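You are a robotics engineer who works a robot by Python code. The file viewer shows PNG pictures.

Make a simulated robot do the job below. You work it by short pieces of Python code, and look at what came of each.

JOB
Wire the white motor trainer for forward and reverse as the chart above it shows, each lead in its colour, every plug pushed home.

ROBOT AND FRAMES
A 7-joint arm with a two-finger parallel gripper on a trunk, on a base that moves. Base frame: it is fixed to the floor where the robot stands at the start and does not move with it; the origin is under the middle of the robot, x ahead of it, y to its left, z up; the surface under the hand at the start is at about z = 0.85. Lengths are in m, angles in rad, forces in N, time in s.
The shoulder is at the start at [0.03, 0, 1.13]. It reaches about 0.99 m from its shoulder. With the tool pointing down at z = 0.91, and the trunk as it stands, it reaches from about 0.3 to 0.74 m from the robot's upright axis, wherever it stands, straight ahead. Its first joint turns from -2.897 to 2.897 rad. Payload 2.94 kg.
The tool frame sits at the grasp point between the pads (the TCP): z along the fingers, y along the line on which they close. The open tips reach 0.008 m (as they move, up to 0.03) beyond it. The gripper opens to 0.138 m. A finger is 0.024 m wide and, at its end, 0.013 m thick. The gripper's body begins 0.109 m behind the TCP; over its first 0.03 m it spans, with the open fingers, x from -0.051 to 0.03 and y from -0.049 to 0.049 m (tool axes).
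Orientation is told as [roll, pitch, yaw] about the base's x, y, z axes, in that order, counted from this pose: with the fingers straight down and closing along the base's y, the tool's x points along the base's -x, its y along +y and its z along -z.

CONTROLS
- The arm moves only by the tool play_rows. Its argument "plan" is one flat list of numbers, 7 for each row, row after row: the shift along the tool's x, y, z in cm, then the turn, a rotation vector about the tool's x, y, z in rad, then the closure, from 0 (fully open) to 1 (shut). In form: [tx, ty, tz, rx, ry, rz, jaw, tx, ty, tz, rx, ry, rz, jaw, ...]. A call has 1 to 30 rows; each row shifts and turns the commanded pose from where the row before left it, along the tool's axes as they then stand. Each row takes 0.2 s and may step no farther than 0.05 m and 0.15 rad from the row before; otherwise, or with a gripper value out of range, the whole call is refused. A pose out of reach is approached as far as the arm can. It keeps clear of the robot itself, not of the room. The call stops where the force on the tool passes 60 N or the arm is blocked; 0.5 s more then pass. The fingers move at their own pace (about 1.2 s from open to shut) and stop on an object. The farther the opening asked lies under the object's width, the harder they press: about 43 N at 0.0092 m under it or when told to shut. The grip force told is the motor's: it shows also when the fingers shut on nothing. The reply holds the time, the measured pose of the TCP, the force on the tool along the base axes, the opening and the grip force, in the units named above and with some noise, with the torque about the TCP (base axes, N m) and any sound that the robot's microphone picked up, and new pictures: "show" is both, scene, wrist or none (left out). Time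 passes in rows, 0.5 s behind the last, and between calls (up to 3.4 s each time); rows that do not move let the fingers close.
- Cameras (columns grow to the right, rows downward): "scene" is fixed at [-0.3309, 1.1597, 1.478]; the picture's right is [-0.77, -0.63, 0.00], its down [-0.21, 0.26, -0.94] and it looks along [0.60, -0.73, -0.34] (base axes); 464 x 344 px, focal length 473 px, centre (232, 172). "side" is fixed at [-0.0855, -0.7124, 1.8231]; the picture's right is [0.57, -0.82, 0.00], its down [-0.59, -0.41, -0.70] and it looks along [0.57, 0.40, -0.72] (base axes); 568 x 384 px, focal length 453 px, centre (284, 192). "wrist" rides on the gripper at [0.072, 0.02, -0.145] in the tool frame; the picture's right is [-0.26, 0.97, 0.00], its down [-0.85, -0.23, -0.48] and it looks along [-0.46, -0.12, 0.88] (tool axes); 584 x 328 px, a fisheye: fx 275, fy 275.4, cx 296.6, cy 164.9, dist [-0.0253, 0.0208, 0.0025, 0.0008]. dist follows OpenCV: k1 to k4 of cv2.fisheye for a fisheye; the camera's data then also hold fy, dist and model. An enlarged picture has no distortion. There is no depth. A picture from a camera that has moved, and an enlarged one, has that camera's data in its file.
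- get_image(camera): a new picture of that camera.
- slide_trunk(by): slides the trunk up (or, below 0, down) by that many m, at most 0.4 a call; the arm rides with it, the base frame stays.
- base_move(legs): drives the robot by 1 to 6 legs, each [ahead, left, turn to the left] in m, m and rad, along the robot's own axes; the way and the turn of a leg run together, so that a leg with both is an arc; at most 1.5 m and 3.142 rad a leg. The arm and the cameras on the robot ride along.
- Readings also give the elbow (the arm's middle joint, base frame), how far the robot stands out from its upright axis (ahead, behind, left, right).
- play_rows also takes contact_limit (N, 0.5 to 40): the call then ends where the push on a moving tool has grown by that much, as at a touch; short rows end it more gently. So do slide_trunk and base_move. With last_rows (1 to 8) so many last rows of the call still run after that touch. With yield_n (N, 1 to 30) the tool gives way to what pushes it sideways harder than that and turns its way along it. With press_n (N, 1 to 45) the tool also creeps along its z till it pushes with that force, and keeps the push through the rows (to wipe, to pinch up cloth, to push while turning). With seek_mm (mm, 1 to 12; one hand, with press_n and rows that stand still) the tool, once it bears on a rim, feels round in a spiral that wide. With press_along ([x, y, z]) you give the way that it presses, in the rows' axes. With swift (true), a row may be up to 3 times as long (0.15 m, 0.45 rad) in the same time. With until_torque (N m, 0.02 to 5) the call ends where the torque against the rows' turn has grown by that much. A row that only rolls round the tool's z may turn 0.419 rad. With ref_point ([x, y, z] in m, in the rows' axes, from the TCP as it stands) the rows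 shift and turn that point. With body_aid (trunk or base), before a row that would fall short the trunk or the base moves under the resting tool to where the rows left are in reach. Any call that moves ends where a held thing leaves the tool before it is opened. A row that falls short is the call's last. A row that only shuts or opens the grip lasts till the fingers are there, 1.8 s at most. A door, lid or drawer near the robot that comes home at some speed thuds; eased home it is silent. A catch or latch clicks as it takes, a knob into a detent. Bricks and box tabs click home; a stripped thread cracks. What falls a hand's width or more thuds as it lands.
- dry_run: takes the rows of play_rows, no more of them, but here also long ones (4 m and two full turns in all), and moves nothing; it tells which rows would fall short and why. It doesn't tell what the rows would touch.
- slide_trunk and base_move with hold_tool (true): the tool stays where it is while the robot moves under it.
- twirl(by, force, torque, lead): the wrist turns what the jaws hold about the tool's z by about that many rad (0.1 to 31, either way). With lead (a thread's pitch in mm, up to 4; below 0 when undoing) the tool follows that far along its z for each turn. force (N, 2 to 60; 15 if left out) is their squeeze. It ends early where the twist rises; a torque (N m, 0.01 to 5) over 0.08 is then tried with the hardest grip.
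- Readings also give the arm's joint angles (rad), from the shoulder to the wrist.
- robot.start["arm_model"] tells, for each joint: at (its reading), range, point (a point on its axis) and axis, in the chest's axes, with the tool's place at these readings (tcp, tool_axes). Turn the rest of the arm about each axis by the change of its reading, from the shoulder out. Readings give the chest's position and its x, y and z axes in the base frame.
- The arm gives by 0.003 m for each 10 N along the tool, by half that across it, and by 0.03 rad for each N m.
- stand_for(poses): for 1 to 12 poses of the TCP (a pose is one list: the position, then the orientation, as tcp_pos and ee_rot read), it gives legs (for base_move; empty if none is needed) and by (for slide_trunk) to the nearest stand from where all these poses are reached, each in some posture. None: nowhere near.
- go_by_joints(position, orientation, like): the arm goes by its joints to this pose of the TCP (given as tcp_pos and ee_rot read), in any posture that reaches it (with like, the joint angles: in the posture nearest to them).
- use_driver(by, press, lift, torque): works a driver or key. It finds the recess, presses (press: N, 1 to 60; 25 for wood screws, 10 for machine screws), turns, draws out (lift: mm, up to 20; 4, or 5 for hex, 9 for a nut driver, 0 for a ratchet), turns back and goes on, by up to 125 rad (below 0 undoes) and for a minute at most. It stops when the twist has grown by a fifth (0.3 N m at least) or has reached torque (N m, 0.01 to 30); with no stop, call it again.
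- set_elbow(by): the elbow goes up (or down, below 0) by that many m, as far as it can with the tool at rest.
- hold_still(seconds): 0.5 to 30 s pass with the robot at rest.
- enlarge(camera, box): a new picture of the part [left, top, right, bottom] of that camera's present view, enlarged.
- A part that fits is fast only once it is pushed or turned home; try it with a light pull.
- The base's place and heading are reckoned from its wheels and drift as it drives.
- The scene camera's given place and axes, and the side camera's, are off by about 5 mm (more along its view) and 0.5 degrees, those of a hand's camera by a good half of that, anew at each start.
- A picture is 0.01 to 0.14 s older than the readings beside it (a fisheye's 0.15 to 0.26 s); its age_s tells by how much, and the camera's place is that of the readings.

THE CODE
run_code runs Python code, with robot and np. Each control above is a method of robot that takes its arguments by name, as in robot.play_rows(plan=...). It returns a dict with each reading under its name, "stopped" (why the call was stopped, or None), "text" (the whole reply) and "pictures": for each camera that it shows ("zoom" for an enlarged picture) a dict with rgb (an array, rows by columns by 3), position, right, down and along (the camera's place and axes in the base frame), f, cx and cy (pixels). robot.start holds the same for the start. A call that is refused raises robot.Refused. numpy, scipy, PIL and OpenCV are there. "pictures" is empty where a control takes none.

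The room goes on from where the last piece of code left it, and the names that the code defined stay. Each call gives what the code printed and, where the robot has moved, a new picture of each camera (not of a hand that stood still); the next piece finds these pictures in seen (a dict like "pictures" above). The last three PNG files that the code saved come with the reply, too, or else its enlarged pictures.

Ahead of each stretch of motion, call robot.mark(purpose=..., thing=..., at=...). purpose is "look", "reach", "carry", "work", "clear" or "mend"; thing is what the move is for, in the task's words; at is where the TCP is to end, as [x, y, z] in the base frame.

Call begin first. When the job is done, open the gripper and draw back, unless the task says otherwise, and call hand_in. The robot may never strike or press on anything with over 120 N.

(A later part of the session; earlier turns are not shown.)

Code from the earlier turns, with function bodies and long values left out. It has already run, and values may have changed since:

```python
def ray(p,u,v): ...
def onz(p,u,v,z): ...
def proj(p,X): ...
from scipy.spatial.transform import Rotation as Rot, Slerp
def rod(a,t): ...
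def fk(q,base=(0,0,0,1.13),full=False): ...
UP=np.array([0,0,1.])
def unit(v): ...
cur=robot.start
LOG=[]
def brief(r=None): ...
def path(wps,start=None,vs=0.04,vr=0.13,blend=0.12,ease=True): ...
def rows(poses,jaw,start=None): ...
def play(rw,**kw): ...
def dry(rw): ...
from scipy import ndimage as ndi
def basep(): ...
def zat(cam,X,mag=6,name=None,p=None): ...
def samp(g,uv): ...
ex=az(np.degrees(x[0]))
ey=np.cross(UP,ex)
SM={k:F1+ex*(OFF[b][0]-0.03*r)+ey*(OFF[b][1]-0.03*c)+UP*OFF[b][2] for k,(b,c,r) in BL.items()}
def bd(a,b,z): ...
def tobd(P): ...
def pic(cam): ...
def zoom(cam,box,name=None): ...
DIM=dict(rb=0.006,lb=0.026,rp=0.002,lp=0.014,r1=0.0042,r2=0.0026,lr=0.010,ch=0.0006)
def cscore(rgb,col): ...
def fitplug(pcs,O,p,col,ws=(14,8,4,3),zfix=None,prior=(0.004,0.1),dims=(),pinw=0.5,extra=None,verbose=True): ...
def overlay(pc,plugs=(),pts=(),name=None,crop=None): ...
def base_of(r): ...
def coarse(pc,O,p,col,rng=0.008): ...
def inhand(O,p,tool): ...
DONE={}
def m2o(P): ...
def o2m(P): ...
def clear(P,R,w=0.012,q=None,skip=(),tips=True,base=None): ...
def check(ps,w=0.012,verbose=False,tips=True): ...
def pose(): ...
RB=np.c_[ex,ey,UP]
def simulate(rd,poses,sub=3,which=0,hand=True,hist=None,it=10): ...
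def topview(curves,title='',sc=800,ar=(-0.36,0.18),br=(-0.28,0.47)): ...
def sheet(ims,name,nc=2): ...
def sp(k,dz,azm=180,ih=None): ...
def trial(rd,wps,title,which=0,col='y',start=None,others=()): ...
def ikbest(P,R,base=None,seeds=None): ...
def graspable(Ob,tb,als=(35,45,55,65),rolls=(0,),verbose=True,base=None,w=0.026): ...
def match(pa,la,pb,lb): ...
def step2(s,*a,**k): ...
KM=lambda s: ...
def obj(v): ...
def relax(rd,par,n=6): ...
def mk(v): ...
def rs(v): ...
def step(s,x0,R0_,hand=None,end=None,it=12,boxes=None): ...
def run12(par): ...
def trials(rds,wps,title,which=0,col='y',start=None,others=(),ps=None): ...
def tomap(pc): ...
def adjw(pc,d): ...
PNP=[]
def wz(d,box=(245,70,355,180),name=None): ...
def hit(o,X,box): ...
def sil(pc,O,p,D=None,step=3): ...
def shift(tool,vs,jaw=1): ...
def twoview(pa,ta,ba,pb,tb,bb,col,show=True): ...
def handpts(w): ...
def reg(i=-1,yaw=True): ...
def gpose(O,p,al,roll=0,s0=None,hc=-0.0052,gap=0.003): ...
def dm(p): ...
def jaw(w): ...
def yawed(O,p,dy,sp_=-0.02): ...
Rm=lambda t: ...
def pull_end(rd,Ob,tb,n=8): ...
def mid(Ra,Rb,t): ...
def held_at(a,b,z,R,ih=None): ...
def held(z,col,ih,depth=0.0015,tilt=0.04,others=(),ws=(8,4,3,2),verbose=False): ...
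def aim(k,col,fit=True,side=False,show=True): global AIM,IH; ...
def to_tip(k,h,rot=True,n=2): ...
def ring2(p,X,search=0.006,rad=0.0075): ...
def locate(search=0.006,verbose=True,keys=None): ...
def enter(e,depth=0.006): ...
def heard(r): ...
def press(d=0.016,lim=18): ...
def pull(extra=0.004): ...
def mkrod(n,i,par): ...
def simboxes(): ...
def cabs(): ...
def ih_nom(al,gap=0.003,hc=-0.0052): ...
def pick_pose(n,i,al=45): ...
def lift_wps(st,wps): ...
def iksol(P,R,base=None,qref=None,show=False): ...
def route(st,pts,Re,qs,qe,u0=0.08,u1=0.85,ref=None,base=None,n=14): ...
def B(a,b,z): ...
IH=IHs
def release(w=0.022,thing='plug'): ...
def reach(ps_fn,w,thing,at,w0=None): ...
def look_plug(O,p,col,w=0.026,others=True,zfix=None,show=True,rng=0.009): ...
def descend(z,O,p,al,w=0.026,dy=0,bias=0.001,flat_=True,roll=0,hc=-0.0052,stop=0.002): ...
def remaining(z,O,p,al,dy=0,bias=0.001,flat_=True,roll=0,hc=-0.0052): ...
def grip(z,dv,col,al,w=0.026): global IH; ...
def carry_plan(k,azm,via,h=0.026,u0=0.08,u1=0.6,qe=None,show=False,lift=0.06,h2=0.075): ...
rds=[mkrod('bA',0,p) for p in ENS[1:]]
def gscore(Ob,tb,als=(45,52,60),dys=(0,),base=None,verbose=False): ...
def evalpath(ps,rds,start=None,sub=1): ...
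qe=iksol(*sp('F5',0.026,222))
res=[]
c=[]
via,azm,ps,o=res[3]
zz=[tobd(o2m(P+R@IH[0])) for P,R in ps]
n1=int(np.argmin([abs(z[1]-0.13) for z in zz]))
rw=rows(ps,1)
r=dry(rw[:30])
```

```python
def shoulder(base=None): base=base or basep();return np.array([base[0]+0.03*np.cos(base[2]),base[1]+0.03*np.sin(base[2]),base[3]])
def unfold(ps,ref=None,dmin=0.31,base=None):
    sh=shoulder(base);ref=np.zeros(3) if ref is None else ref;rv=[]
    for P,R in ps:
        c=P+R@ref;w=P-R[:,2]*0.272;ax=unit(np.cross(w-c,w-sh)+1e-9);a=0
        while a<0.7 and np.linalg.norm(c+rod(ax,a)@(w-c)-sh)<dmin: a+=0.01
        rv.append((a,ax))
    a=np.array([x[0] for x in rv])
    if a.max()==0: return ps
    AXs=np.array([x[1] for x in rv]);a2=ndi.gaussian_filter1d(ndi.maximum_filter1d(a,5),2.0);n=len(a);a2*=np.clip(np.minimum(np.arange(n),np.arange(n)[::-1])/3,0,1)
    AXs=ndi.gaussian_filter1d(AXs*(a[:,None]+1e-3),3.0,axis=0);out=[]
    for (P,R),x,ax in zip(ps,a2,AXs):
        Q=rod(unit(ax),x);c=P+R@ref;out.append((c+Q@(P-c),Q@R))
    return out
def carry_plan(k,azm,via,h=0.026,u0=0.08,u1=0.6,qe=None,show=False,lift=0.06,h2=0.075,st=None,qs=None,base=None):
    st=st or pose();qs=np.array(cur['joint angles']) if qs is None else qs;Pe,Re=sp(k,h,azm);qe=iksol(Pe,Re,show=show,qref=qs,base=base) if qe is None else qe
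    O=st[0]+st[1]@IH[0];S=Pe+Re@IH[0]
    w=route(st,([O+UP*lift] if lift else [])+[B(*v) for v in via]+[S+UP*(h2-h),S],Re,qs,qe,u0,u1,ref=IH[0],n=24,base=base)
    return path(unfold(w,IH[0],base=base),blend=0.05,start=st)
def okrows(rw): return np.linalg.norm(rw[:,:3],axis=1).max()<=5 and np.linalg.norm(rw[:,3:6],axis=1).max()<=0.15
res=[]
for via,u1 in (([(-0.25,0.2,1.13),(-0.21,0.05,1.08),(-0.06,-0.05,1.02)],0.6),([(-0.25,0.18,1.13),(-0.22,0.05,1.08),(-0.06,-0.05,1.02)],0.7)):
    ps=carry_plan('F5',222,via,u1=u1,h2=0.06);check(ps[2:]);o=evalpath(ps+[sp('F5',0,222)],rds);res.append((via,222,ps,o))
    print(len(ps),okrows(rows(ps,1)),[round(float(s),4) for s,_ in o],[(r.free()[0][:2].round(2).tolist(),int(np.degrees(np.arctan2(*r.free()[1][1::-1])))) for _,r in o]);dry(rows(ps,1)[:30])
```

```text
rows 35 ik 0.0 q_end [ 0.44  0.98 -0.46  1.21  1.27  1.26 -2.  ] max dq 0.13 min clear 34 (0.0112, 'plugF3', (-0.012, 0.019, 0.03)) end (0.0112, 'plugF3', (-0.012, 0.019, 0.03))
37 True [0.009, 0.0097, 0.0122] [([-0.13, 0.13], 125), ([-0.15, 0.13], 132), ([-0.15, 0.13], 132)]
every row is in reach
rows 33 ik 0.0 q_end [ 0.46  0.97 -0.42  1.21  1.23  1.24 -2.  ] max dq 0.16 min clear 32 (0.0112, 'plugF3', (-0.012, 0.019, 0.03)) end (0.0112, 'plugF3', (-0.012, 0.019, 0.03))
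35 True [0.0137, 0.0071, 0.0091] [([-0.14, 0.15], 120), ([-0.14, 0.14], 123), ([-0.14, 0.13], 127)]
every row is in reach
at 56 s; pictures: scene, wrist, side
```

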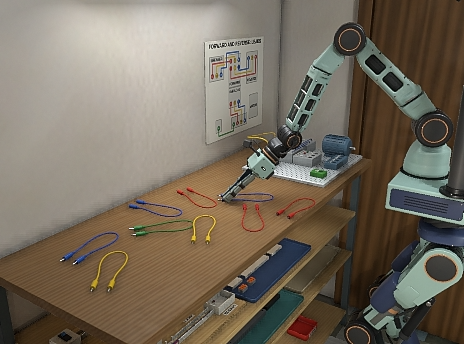

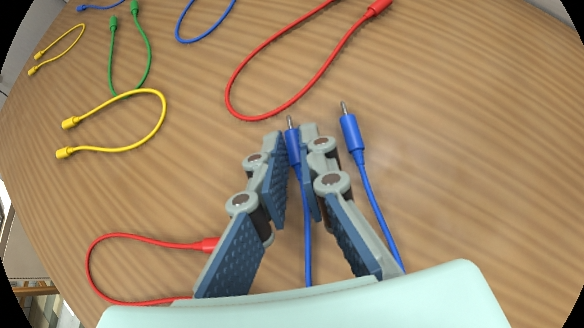

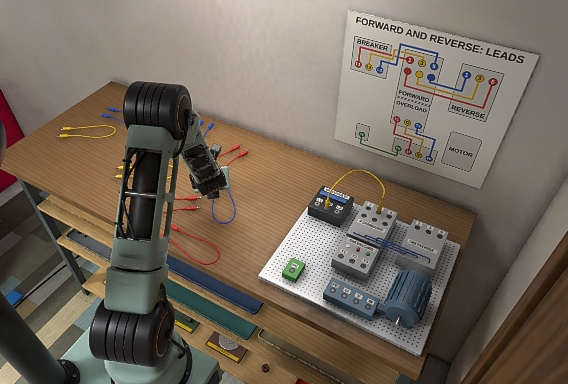

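```python
via,azm,ps,o=res[0];RDb=[r for _,r in o]
zz=[tobd(o2m(P+R@IH[0])) for P,R in ps];n1=int(np.argmin([abs(z[1]-0.11) for z in zz]));print(n1,zz[n1])
rw=rows(ps,1)
robot.mark(purpose='carry',thing='blue lead, first plug to FORWARD 5',at=list(map(float,ps[-1][0])))
play(rw[:n1+1]);brief();X=bd(-0.18,0.12,0.98);ca=zat('scene',X,mag=3.5,name='a');cb=zat('side',X,mag=3,name='b')
```

```text
26 [-0.2253  0.1072  1.099 ]
t 62.8 tcp [ 0.4784 -0.3532  1.1298] rot [ 0.107 -0.79   0.709] F [0.0, 1.5, 0.5] w 0.0116 gf 43.0 
 q [-0.159, 0.01, -0.897, 2.164, 0.927, 1.11, -1.869] stop None
at 63 s; pictures: scene, wrist, side, a.png, b.png
```

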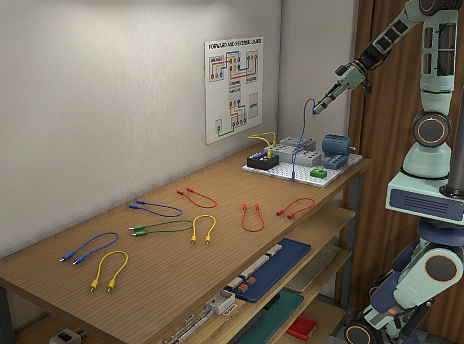

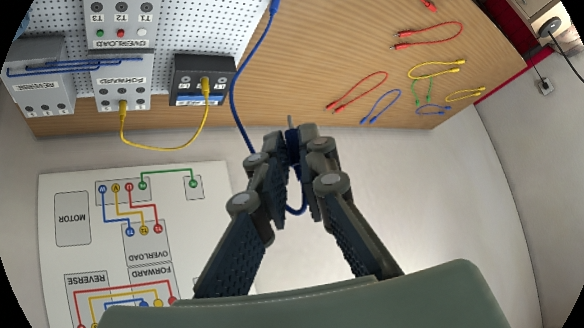

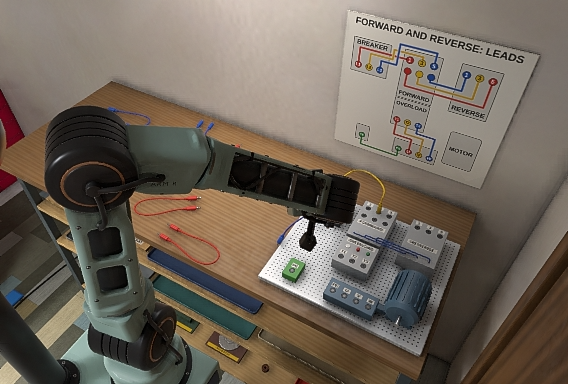

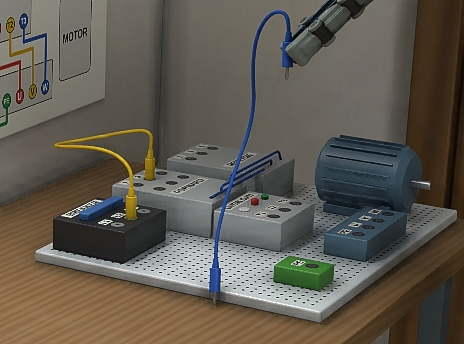

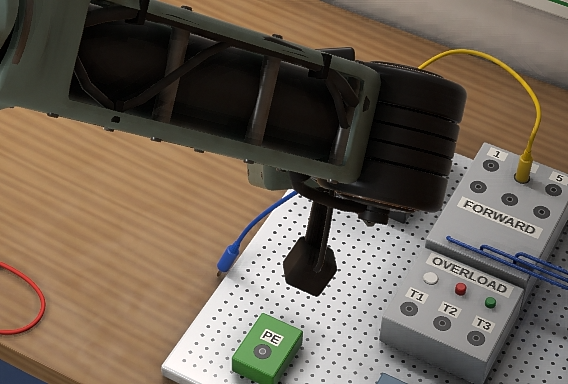

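```python
play(rw[n1+1:]);brief();e=aim('F5','b')
zc=zat('side',bd(-0.15,0.1,0.87),mag=4,name='c')
```

```text
t 65.3 tcp [ 0.7208 -0.4987  0.9589] rot [ 0.01  -0.781  0.823] F [0.5, -0.3, 0.4] w 0.0116 gf 42.4 
 q [0.335, 1.049, -0.679, 1.21, 1.436, 1.374, -2.033] stop None
sockets 9 G5 F5 G3 R1 G1 F1 R3 R5 L3 adj [ 0.0007 -0.0005 -0.0017  0.0027 -0.0001  0.0008] rms px 0.19
plug [ 0.7363 -0.4841  0.9278] [-0.0006  0.0146 -0.9999] n [118, 29] med 0.4 {}
IH (array([0.0056, 0.    , 0.038 ]), array([0.6961, 0.0021, 0.718 ])) tip-socket mm [-3.6 -1.3  8.2] axis [ 0.001  0.015 -1.   ]
at 65 s; pictures: scene, wrist, side, a.png, b.png, c.png
```

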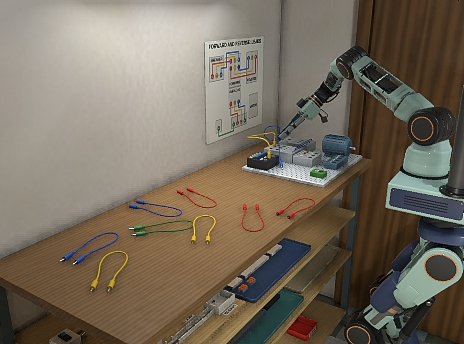

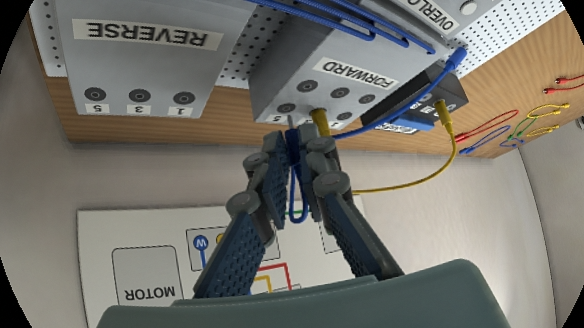

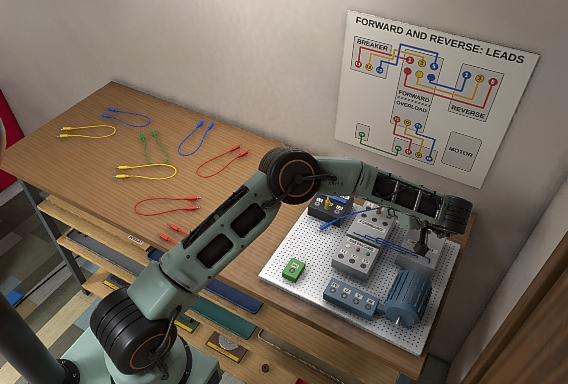

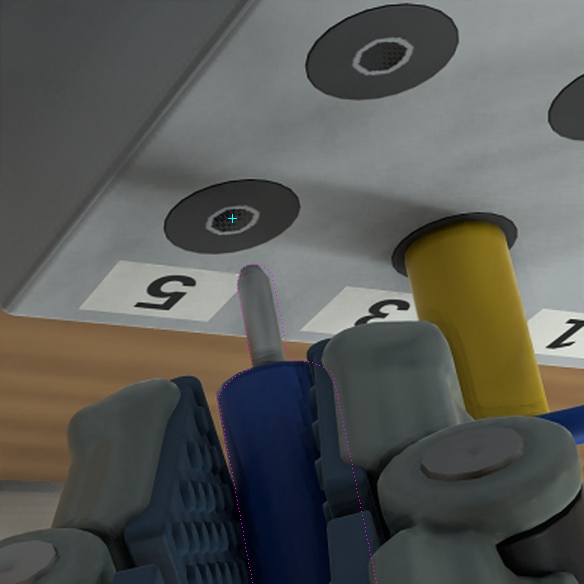

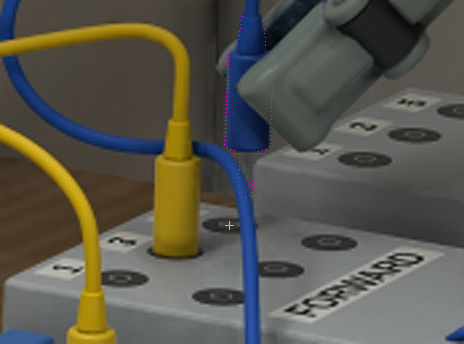

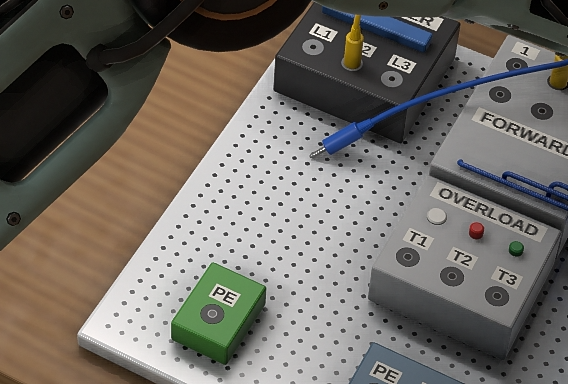

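```python
X=SM['F3']+UP*0.03;ca=zat('scene',X,mag=9,name='a');cb=zat('side',X,mag=8,name='b');d=PNP[-1][1];cw=wz(d,(250,70,420,240),'c')
```

```text
at 65 s; pictures: a.png, b.png, c.png
```

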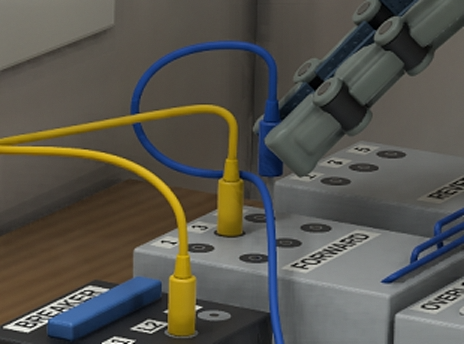

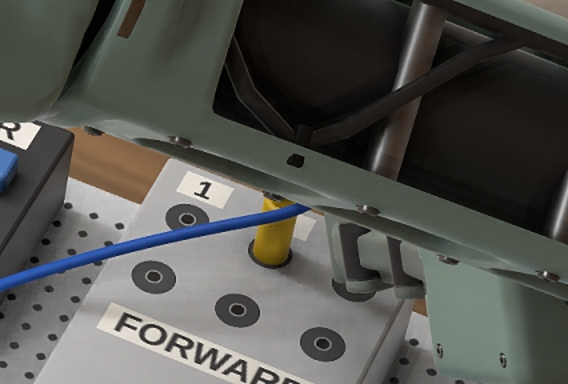

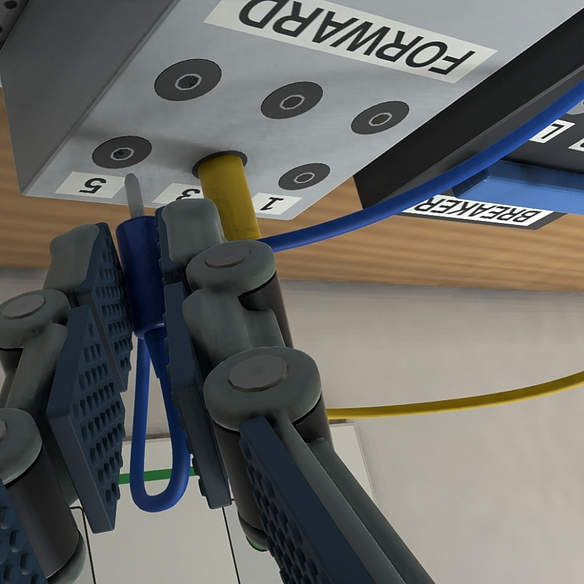

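```python
robot.mark(purpose='work',thing='blue lead, first plug into FORWARD 5',at=list(map(float,pose()[0]-UP*0.022)))
play(to_tip('F5',0.003,n=1));brief();e=aim('F5','b')
```

```text
t 66.0 tcp [ 0.7241 -0.4973  0.9575] rot [ 0.001 -0.768  0.829] F [0.8, 0.4, 0.3] w 0.0116 gf 42.6 
 q [0.326, 1.052, -0.681, 1.203, 1.435, 1.36, -2.03] stop None
sockets 8 G5 F5 G3 R1 F1 R3 R5 L3 adj [-0.0001 -0.0005 -0.0008  0.0015  0.0002 -0.0025] rms px 0.13
plug [ 0.7392 -0.4821  0.9239] [-0.001   0.0124 -0.9999] n [115, 36] med 0.23 {}
IH (array([ 0.0053, -0.0001,  0.0387]), array([0.6887, 0.0087, 0.725 ])) tip-socket mm [-0.5  0.3  4.3] axis [ 0.     0.012 -1.   ]
at 66 s; pictures: scene, wrist, side, a.png, b.png
```

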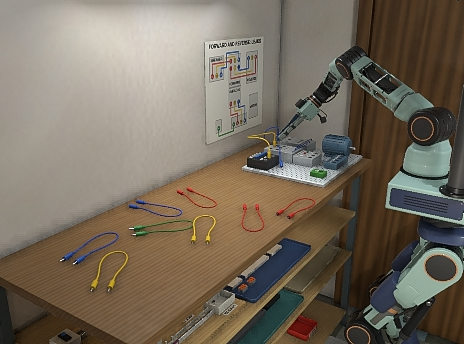

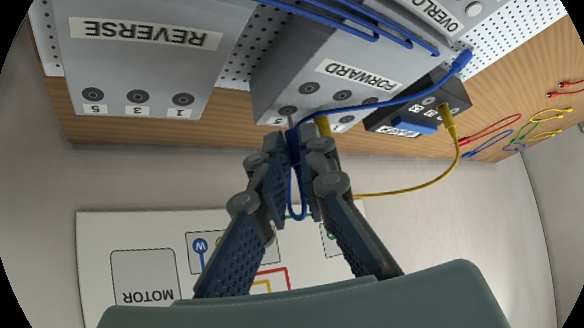

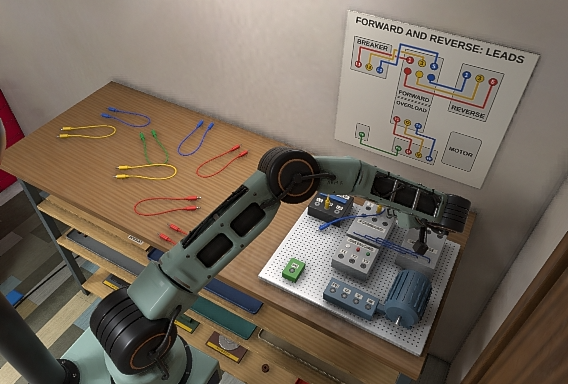

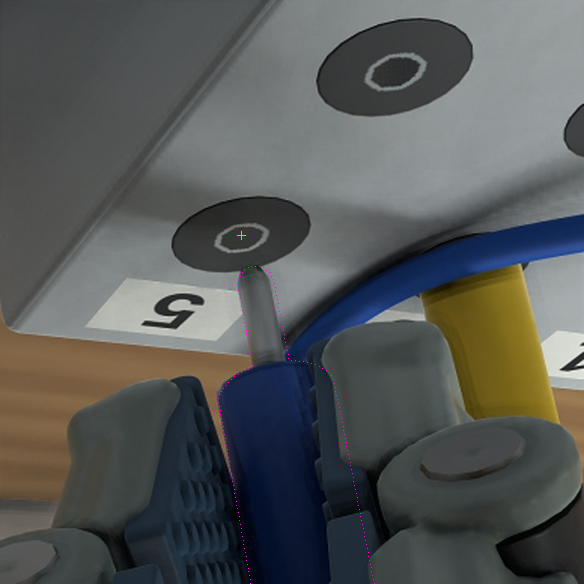

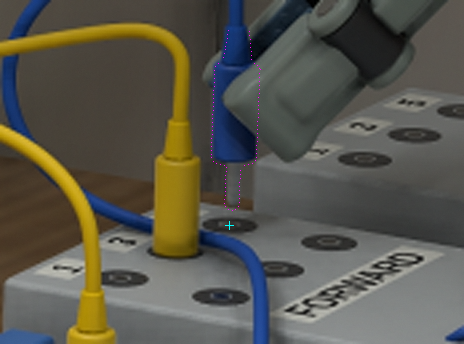

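```python
def pull(extra=0.003):
    up=max(cur['ft_force'][2],0)*0.00045+extra
    r=play(shift(AIM[0],[(0,0,up/2),(0,0,up/2),(0,0,0),(0,0,0)]));print('pull',round(up,4),r.get('mean force'),heard(r));return r
def insert(k,col,e,show=True):
    """feed in, check, press home, light pull"""
    r=enter(e);e=aim(k,col,fit=False,show=False)
    if r['stopped'] or e[2]>-0.0025: aim(k,col,fit=False);print('NOT IN');return False
    r=press(0.0138+e[2]+0.0062)
    if heard(r): pull()
    e=aim(k,col,fit=False,show=show);return bool(heard(r))
ok=insert('F5','b',e);print(ok)
zc=zat('side',bd(-0.12,0.1,0.87),name='c')
```

```text
t 67.4 tcp [ 0.7243 -0.4963  0.9469] rot [ 0.001 -0.772  0.832] F [-0.6, 1.2, 3.2] w 0.0116 gf 42.8 
 q [0.333, 1.068, -0.668, 1.203, 1.44, 1.351, -2.042] stop None
sockets 8 G5 F5 G3 R1 F1 R3 R5 L3 adj [ 0.0002 -0.0011  0.0006 -0.0016 -0.0004 -0.0009] rms px 0.15
IH (array([ 0.0053, -0.0001,  0.0387]), array([0.6887, 0.0087, 0.725 ])) tip-socket mm [ 1.1  0.1 -2. ] axis [ 0.003  0.016 -1.   ]
sockets 8 G5 F5 G3 R1 F1 R3 R5 L3 adj [ 0.0002 -0.0011  0.0006 -0.0016 -0.0004 -0.0009] rms px 0.14
IH (array([ 0.0053, -0.0001,  0.0387]), array([0.6887, 0.0087, 0.725 ])) tip-socket mm [ 1.1  0.1 -2. ] axis [ 0.003  0.016 -1.   ]
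NOT IN
False
at 67 s; pictures: scene, wrist, side, a.png, b.png, c.png
```

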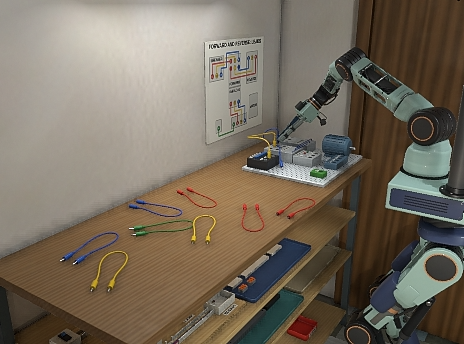

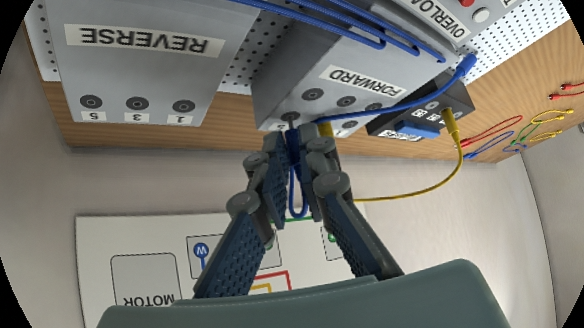

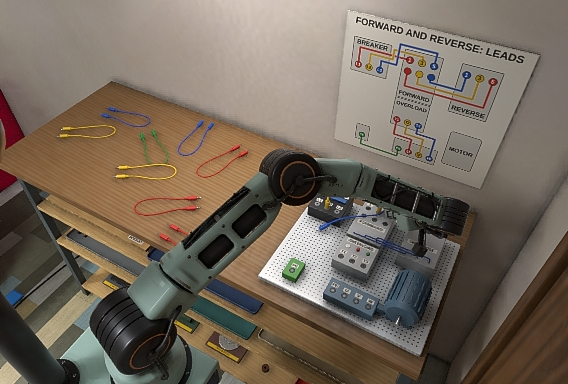

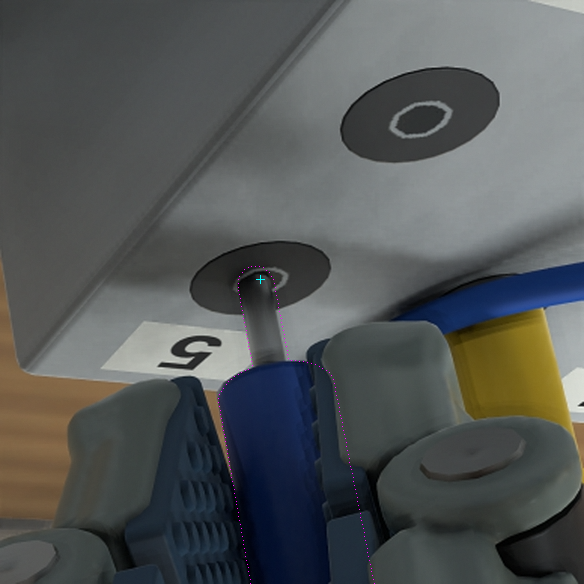

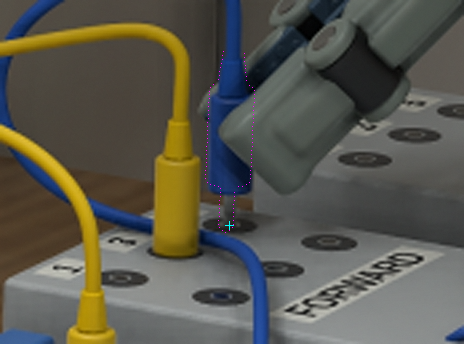

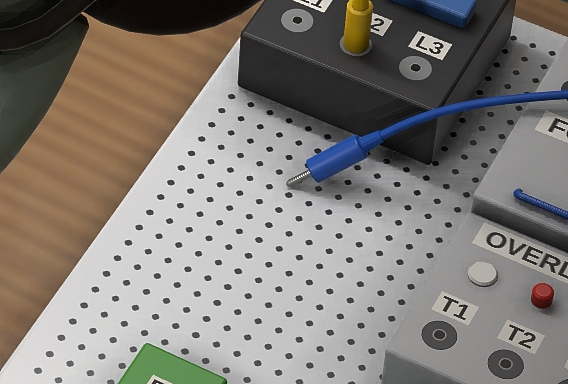

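```python
e=aim('F5','b',fit=False);print(pic('wrist')['age_s'])
for l in LOG[-3:]: print(l['clock'],fk(np.array(l['joint angles']),base_of(l))[0])
```

```text
sockets 8 G5 F5 G3 R1 F1 R3 R5 L3 adj [ 0.0002 -0.0011  0.0006 -0.0016 -0.0005 -0.0009] rms px 0.14
IH (array([ 0.0053, -0.0001,  0.0387]), array([0.6887, 0.0087, 0.725 ])) tip-socket mm [ 1.1  0.1 -2. ] axis [ 0.003  0.016 -1.   ]
0.18
65.3 [ 0.7194 -0.4984  0.9598]
66.0 [ 0.7238 -0.4964  0.9585]
67.4 [ 0.7232 -0.4958  0.9471]
at 67 s; pictures: a.png, b.png
```

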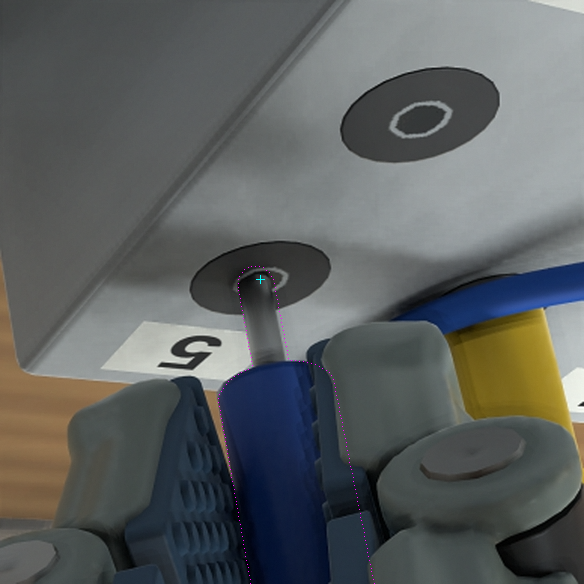

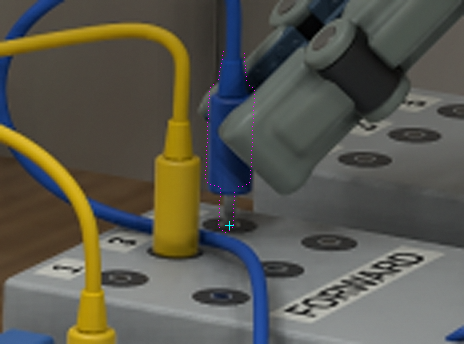

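```python
r=press(0.016)
if heard(r): pull()
e=aim('F5','b',fit=False)
zc=zat('side',bd(-0.12,0.1,0.87),name='c')
```

```text
t 69.2 tcp [ 0.7229 -0.4954  0.9384] rot [-0.011 -0.777  0.835] F [-2.5, 2.0, 10.6] w 0.0116 gf 42.6 
 q [0.335, 1.077, -0.658, 1.215, 1.454, 1.332, -2.066] stop None
['heard: snap']
pull 0.0078 [-1.5, 2.29, -1.3] []
sockets 8 G5 G3 R1 G1 F1 R3 R5 L3 adj [ 0.0004 -0.0003 -0.0016 -0.0025  0.     -0.0018] rms px 0.2
IH (array([ 0.0053, -0.0001,  0.0387]), array([0.6887, 0.0087, 0.725 ])) tip-socket mm [  0.8   0.4 -14.3] axis [ 0.     0.008 -1.   ]
at 70 s; pictures: scene, wrist, side, a.png, b.png, c.png
```

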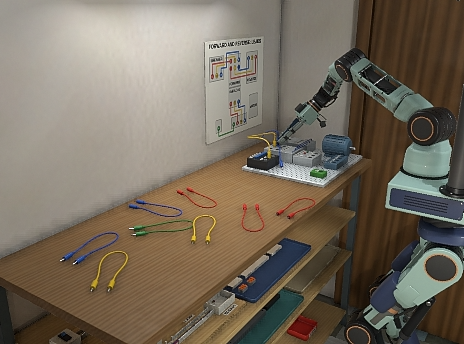

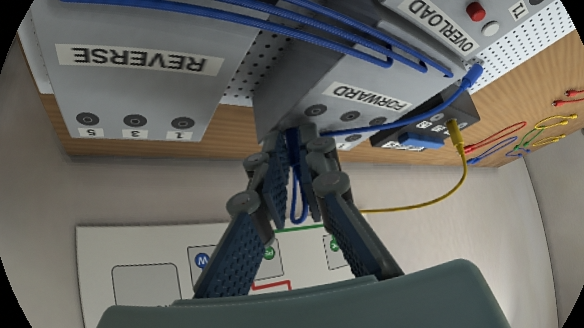

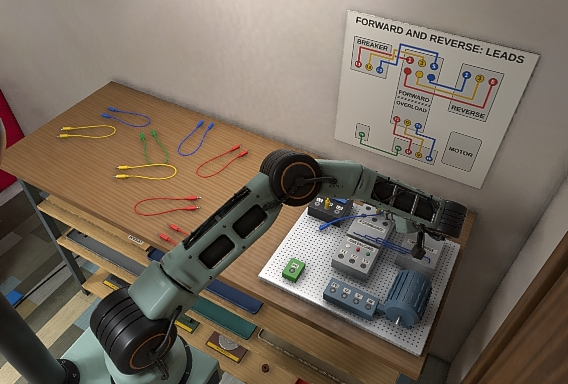

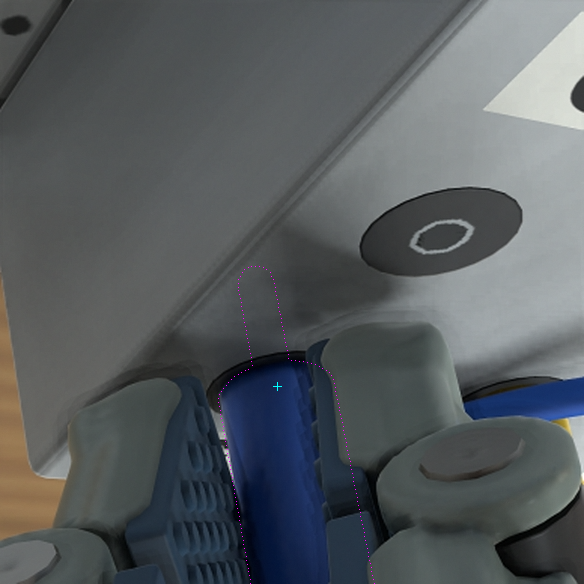

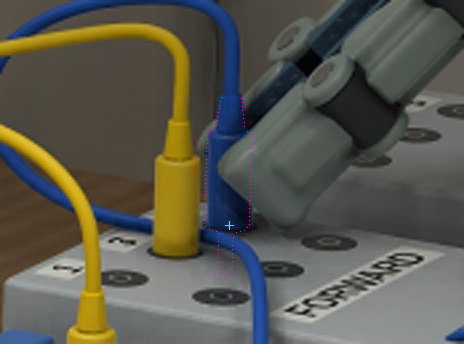

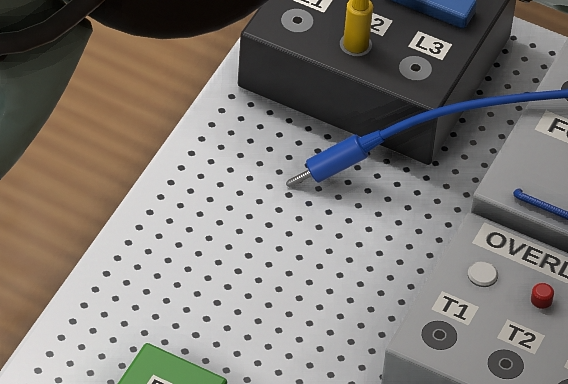

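```python
DONE['F5']='b'
def findplug(pa,tip,back,col,cam2='scene',zr=(0.848,0.93)):
    o,dt=ray(pa,*tip);_,db=ray(pa,*back);pb=zat(cam2,onz(pa,*tip,0.875),mag=5);cs=(cscore(pb['rgb'],col)>1).astype(float);cs=ndi.gaussian_filter(cs,2.0);best=(-1,)
    for z in np.arange(*zr,0.0007):
        T=o+dt*(z-o[2])/dt[2];t=(T-o)@db;h=0.0495**2-np.sum((o+db*t-T)**2)
        for s in(-1,1):
            Bk=o+db*(t+s*np.sqrt(max(h,0)));p=unit(T-Bk);v=samp(cs,proj(pb,T-np.outer(np.linspace(0.016,0.046,12),p))).mean()-0.5*samp(cs,proj(pb,T-np.outer([0,0.004,0.008],p))).mean()
            if v>best[0] and Bk[2]>0.848: best=(v,T,p)
    O,p=fitplug([pa,pb],best[1]-best[2]*DIM['lp'],best[2],col,ws=(5,3,2))
    print('bd',tobd(O),'az',np.degrees(np.arctan2(p@ey,p@ex)).round(1),'el',np.degrees(np.arcsin(p[2])).round(1));overlay(pa,[(O,p)],name='a');overlay(pb,[(O,p)],name='b');return O,p
P2=findplug(zc,(288,184),(381,135),'b');reg(yaw=False)
gscore(tobd(P2[0]),RB.T@P2[1],als=(40,45,50,55,60),dys=(0,10),verbose=True)
```

```text
plug [ 0.6229 -0.3383  0.8698] [-0.598   0.6005 -0.5309] n [74, 33] med 0.2 {}
bd [-0.1026  0.0943  0.8698] az 129.4 el -32.1
M2O 0.003 [-0.001   0.0027  0.0022]
    40 0 0.0024 (0.0004, 'brk', (-0.014, 0.027, 0.002)) (0.0004, 'brk') 0.632
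    40 10 0.0014 (0.0004, 'brk', (-0.014, 0.027, 0.002)) (0.0004, 'brk') 0.64
    45 0 0.0011 (0.0011, 'brk', (-0.012, 0.024, 0.007)) (0.0011, 'brk') 0.613
    45 10 0.0004 (0.0014, 'plugL2', (-0.014, 0.035, -0.034)) (0.0014, 'plugL2') 0.619
    50 0 -0.0004 (0.0016, 'brk', (-0.012, 0.024, 0.007)) (0.0016, 'brk') 0.594
    50 10 0.0003 (0.0033, 'brk', (-0.014, 0.027, 0.002)) (0.0033, 'brk') 0.597
    55 0 -0.0018 (0.0022, 'brk', (-0.012, 0.024, 0.007)) (0.0022, 'brk') 0.575
    55 10 -0.0006 (0.0044, 'brk', (-0.012, 0.024, 0.007)) (0.0044, 'brk') 0.575
    60 0 -0.0037 (0.0023, 'brk', (-0.012, 0.024, 0.03)) (0.0023, 'brk') 0.555
    60 10 -0.0024 (0.0046, 'brk', (-0.012, 0.024, 0.03)) (0.0046, 'brk') 0.554
at 70 s; pictures: a.png, b.png
```

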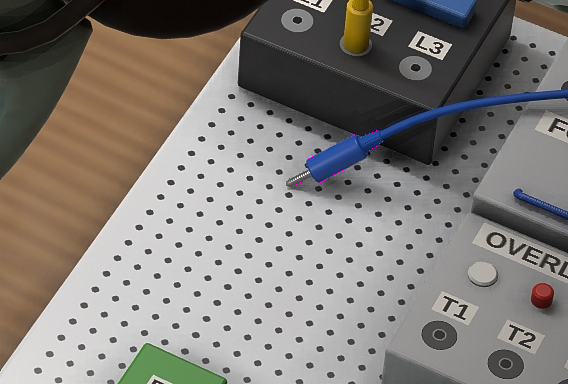

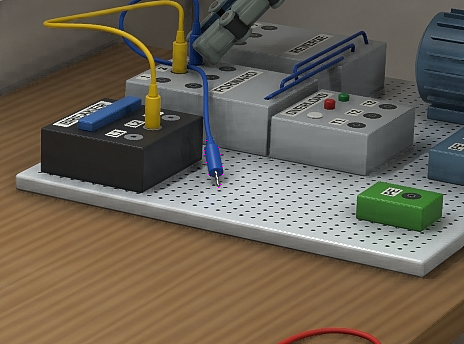

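```python
def gsearch(O,p,als=(40,45,50,55,60),rolls=(-45,-30,-15,0,15,30,45),dys=(-10,0,10),w=0.023,hc=-0.0052,top=10):
    out=[];sh=shoulder()
    for al in als:
        for ro in rolls:
            for dy in dys:
                O_,p_=yawed(m2o(O),dm(p),dy);P,R=gpose(O_,p_,al,ro,hc=hc);c=clear(P,R,w,skip=('board','table'));c2=clear(P,R,w);wd=np.linalg.norm(P-R[:,2]*0.272-sh)
                s=min(c[0],0.012)+min(0,c2[0]+0.0005)*3-0.0002*abs(al-45)-0.0002*abs(dy)-0.00003*abs(ro)-max(0,wd-0.70)*2
                out.append((round(float(s),4),al,ro,dy,c,c2[:2],round(float(wd),3)))
    out.sort(key=lambda x:-x[0])
    for x in out[:top]: print(x)
    return out
gsearch(*P2,hc=-0.006);
```

```text
(0.0091, 45, -30, 10, (0.0122, 'brk', (-0.012, 0.024, 0.03)), (0.0036, 'board'), 0.591)
(0.0078, 45, -30, 0, (0.0087, 'brk', (-0.012, 0.024, 0.03)), (0.0036, 'board'), 0.568)
(0.0077, 40, -30, 0, (0.0096, 'brk', (-0.012, 0.024, 0.03)), (0.0028, 'board'), 0.593)
(0.0075, 40, -30, 10, (0.0114, 'fwd', (-0.014, -0.035, -0.034)), (0.0028, 'board'), 0.615)
(0.0074, 50, -30, 10, (0.0113, 'brk', (-0.012, 0.024, 0.03)), (0.0044, 'board'), 0.566)
(0.0063, 45, -45, -10, (0.0097, 'brk', (-0.012, 0.024, 0.03)), (0.0001, 'board'), 0.535)
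(0.0061, 50, -30, 0, (0.008, 'brk', (-0.012, 0.024, 0.03)), (0.0044, 'board'), 0.543)
(0.0055, 55, -30, 10, (0.0104, 'brk', (-0.012, 0.024, 0.03)), (0.0047, 'board'), 0.54)
(0.0053, 45, -15, 10, (0.0078, 'brk', (-0.012, 0.024, 0.011)), (0.0078, 'brk'), 0.599)
(0.0052, 45, -15, 0, (0.0056, 'brk', (-0.012, 0.024, 0.011)), (0.0056, 'brk'), 0.585)
at 70 s; pictures: none, as the robot has not moved
```

```python
def still(rw,n=1): rw=np.array(rw);return np.r_[rw,[[0,0,0,0,0,0,rw[-1,6]]]*n]
def reach2_plan(O,p,al,ro,dy,hc=-0.0052,back=0.035,via=(),u0=0.1,u1=0.85,w=0.023,up=0.0,out=0.04):
    O_,p_=yawed(m2o(O),dm(p),dy);Pg,Rg=gpose(O_,p_,al,ro,hc=hc);st=pose();qs=np.array(cur['joint angles']);qe=iksol(Pg,Rg)
    ap=unit(-Rg[:,2]+Rg[:,0]*up);Ppre=Pg+ap*back
    wp=route(st,[st[0]-st[1][:,2]*out+UP*0.008]+[B(*v) for v in via]+[Ppre+ap*0.04,Ppre],Rg,qs,qe,u0,u1,n=20)
    ps=path(unfold(wp),blend=0.08);check(ps[1:],w);print('approach',min(clear(Pg+ap*t,Rg,w,skip=('board','table')) for t in np.linspace(0,back,8)));return ps,Pg,Rg
ps,Pg,Rg=reach2_plan(*P2,45,-30,0,hc=-0.006,via=[(-0.07,0.0,1.0)]);r=dry(rows(ps,jaw(0.023)))
```

```text
rows 13 ik 0.0 q_end [-0.09  0.97 -0.91  1.47  1.16  1.44 -0.51] max dq 0.15 min clear 0 (0.016, 'plugF5', (-0.012, -0.012, 0.03)) end (0.0201, 'fwd', (-0.014, -0.03, -0.002))
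approach (0.0087, 'brk', (-0.012, 0.024, 0.03))
every row is in reach
at 70 s; pictures: scene, wrist, side
```

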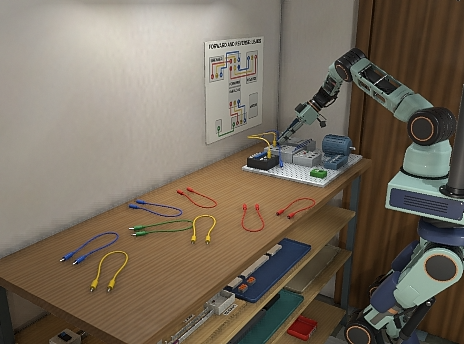

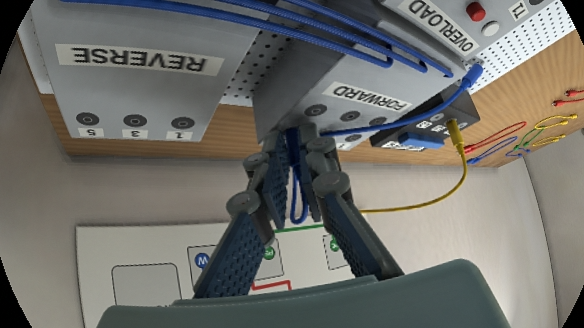

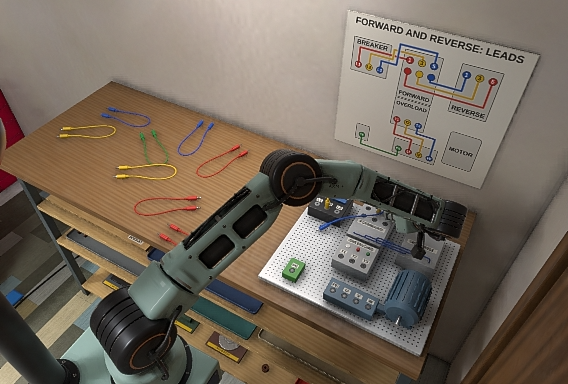

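```python
def go_reach(ps,w,thing,at,w0=None,rel=None):
    st=pose()
    if rel: release(w0 or w,rel)
    robot.mark(purpose='reach',thing=thing,at=list(map(float,at)))
    j=np.full(len(ps),jaw(w))
    if w0: j[:3]=jaw(w0)
    play(still(rows(ps,j,st)));brief()
def look2(O,p,col,w=0.023,side=True,scene=True):
    d=locate();z=wz(d,(245,95,355,205));V=[z]+([zat('side',O)] if side else [])+([zat('scene',O)] if scene else [])
    for q in V: q['occ']=(*z['tool'],w)
    O1,p1=fitplug([z],coarse(z,O,p,col,0.005),p,col,ws=(8,4),prior=(0.002,0.05),verbose=False);O1,p1=fitplug(V,O1,p1,col,ws=(4,3,2))
    print('moved mm',((O1-O)@RB*1e3).round(1),'az',np.degrees(np.arctan2(p1@ey,p1@ex)).round(1),'el',np.degrees(np.arcsin(p1[2])).round(1));overlay(z,[(O1,p1)],name='a');overlay(zat('scene',O+UP*0.015,mag=8),[(O1,p1)],name='b');return z,O1,p1
go_reach(ps,0.023,'blue lead, second plug',Pg,rel='blue lead, first plug')
z,O1,p1=look2(*P2,'b')
```

```text
t 74.1 tcp [ 0.6225 -0.3719  0.9363] rot [ 0.437  0.143 -0.423] F [0.8, -0.9, 0.9] w 0.0231 gf 0.1 
 q [-0.098, 0.977, -0.92, 1.473, 1.164, 1.438, -0.513] stop None
sockets 8 L1 G1 T1 T2 F1 T3 PM U adj [ 0.0013 -0.0002  0.0015 -0.0001  0.0004 -0.0015] rms px 0.08
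plug [ 0.6229 -0.3384  0.8697] [-0.597   0.6016 -0.5307] n [193, 62, 40] med 0.35 {}
moved mm [-0.  -0.1 -0.1] az 129.3 el -32.1
at 74 s; pictures: scene, wrist, side, a.png, b.png
```

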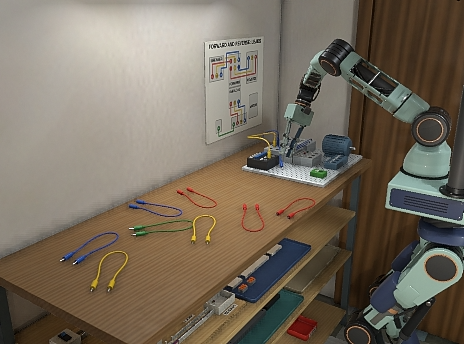

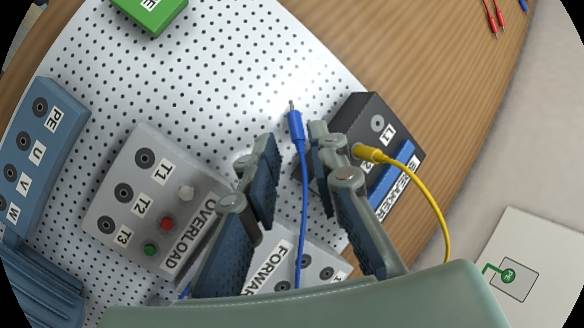

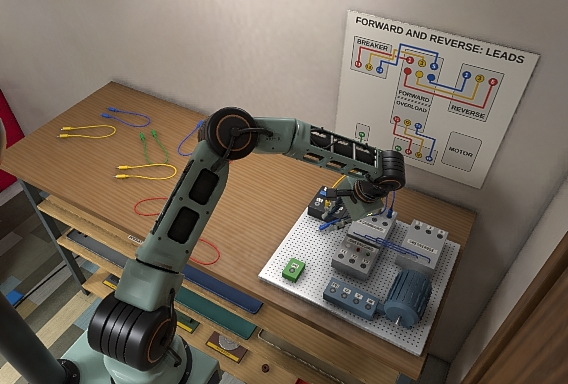

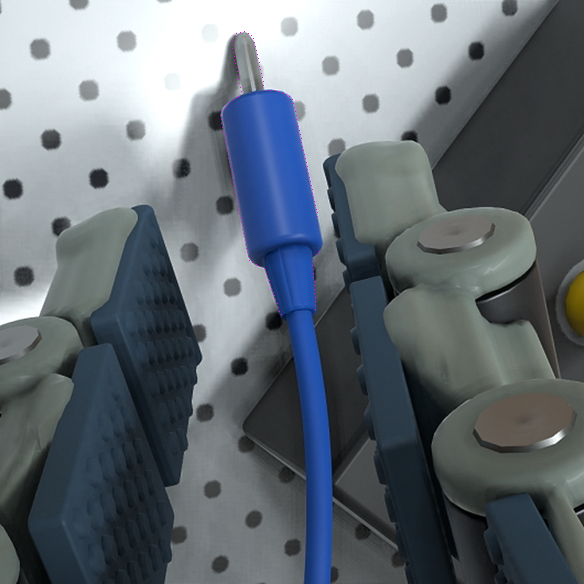

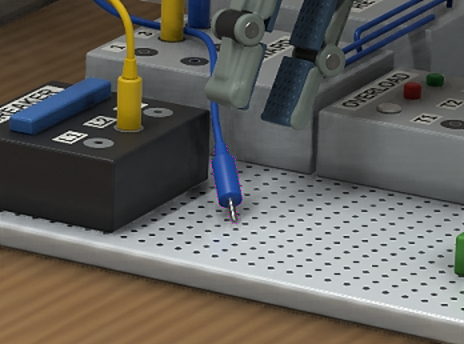

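```python
def approach(z,O,p,al,ro,dy=0,hc=-0.0052,w=0.023,short=0.0):
    st=z['tool'];O_,p_=yawed(O,p,dy);Pg,Rg=gpose(O_,p_,al,ro,hc=hc);dv=Pg-st[0];lat=Rg[:,1]*(dv@Rg[:,1]);Pg2=Pg-unit(dv)*short
    play(still(rows([(st[0]+(dv-lat)*0.3+lat*0.8,mid(st[1],Rg,0.7)),(st[0]+(dv-lat)*0.78+lat,Rg),(Pg2,Rg)],jaw(w),st)));brief();return Pg,Rg
def rem2(z,O,p,al,ro,dy=0,hc=-0.0052):
    O_,p_=yawed(O,p,dy);Pg,Rg=gpose(O_,p_,al,ro,hc=hc);dv=(Pg-z['tool'][0])@RB;print('remaining mm',(dv*1e3).round(1),'in tool',(z['tool'][1].T@(Pg-z['tool'][0])*1e3).round(1),'rot',Rot.from_matrix(Rg@z['tool'][1].T).as_rotvec().round(3));return dv
def grip(z,dv,col,al,w=0.026,hc=-0.0052):
    global IH
    rw=[[0,0,0,0,0,0,1]]
    if np.linalg.norm(dv)>0.0008: rw=np.r_[shift(z['tool'],[dv],jaw(w)),rw]
    play(rw);brief()
    z2=tomap(zoom('wrist',(245,90,355,200)));O,p=held(z2,col,ih_nom(al,hc=hc),depth=0.001,tilt=0.02,verbose=True);IH=inhand(O,p,z2['tool']);print('IH',IH,'nominal',ih_nom(al,hc=hc));overlay(z2,[(O,p)],name='a')
approach(z,O1,p1,45,-30,hc=-0.0065);z,O1,p1=look2(O1,p1,'b');dv=rem2(z,O1,p1,45,-30,hc=-0.0065)
```

```text
t 75.1 tcp [ 0.6242 -0.3578  0.9027] rot [ 0.446  0.142 -0.422] F [-0.4, -0.4, -0.3] w 0.0231 gf 0.1 
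 q [-0.105, 1.012, -0.874, 1.499, 1.203, 1.377, -0.538] stop None
sockets 4 L1 T1 T2 T3 adj [ 0.0011 -0.0008  0.0023 -0.0063  0.0015 -0.0022] rms px 0.11
plug [ 0.623  -0.3386  0.8696] [-0.5936  0.6011 -0.535 ] n [177, 71, 28] med 0.45 {}
moved mm [ 0.1 -0.1 -0.1] az 129.2 el -32.3
remaining mm [0.6 2.3 0.6] in tool [0.7 2.2 0.5] rot [ 0.     0.001 -0.001]
at 75 s; pictures: scene, wrist, side, a.png, b.png
```

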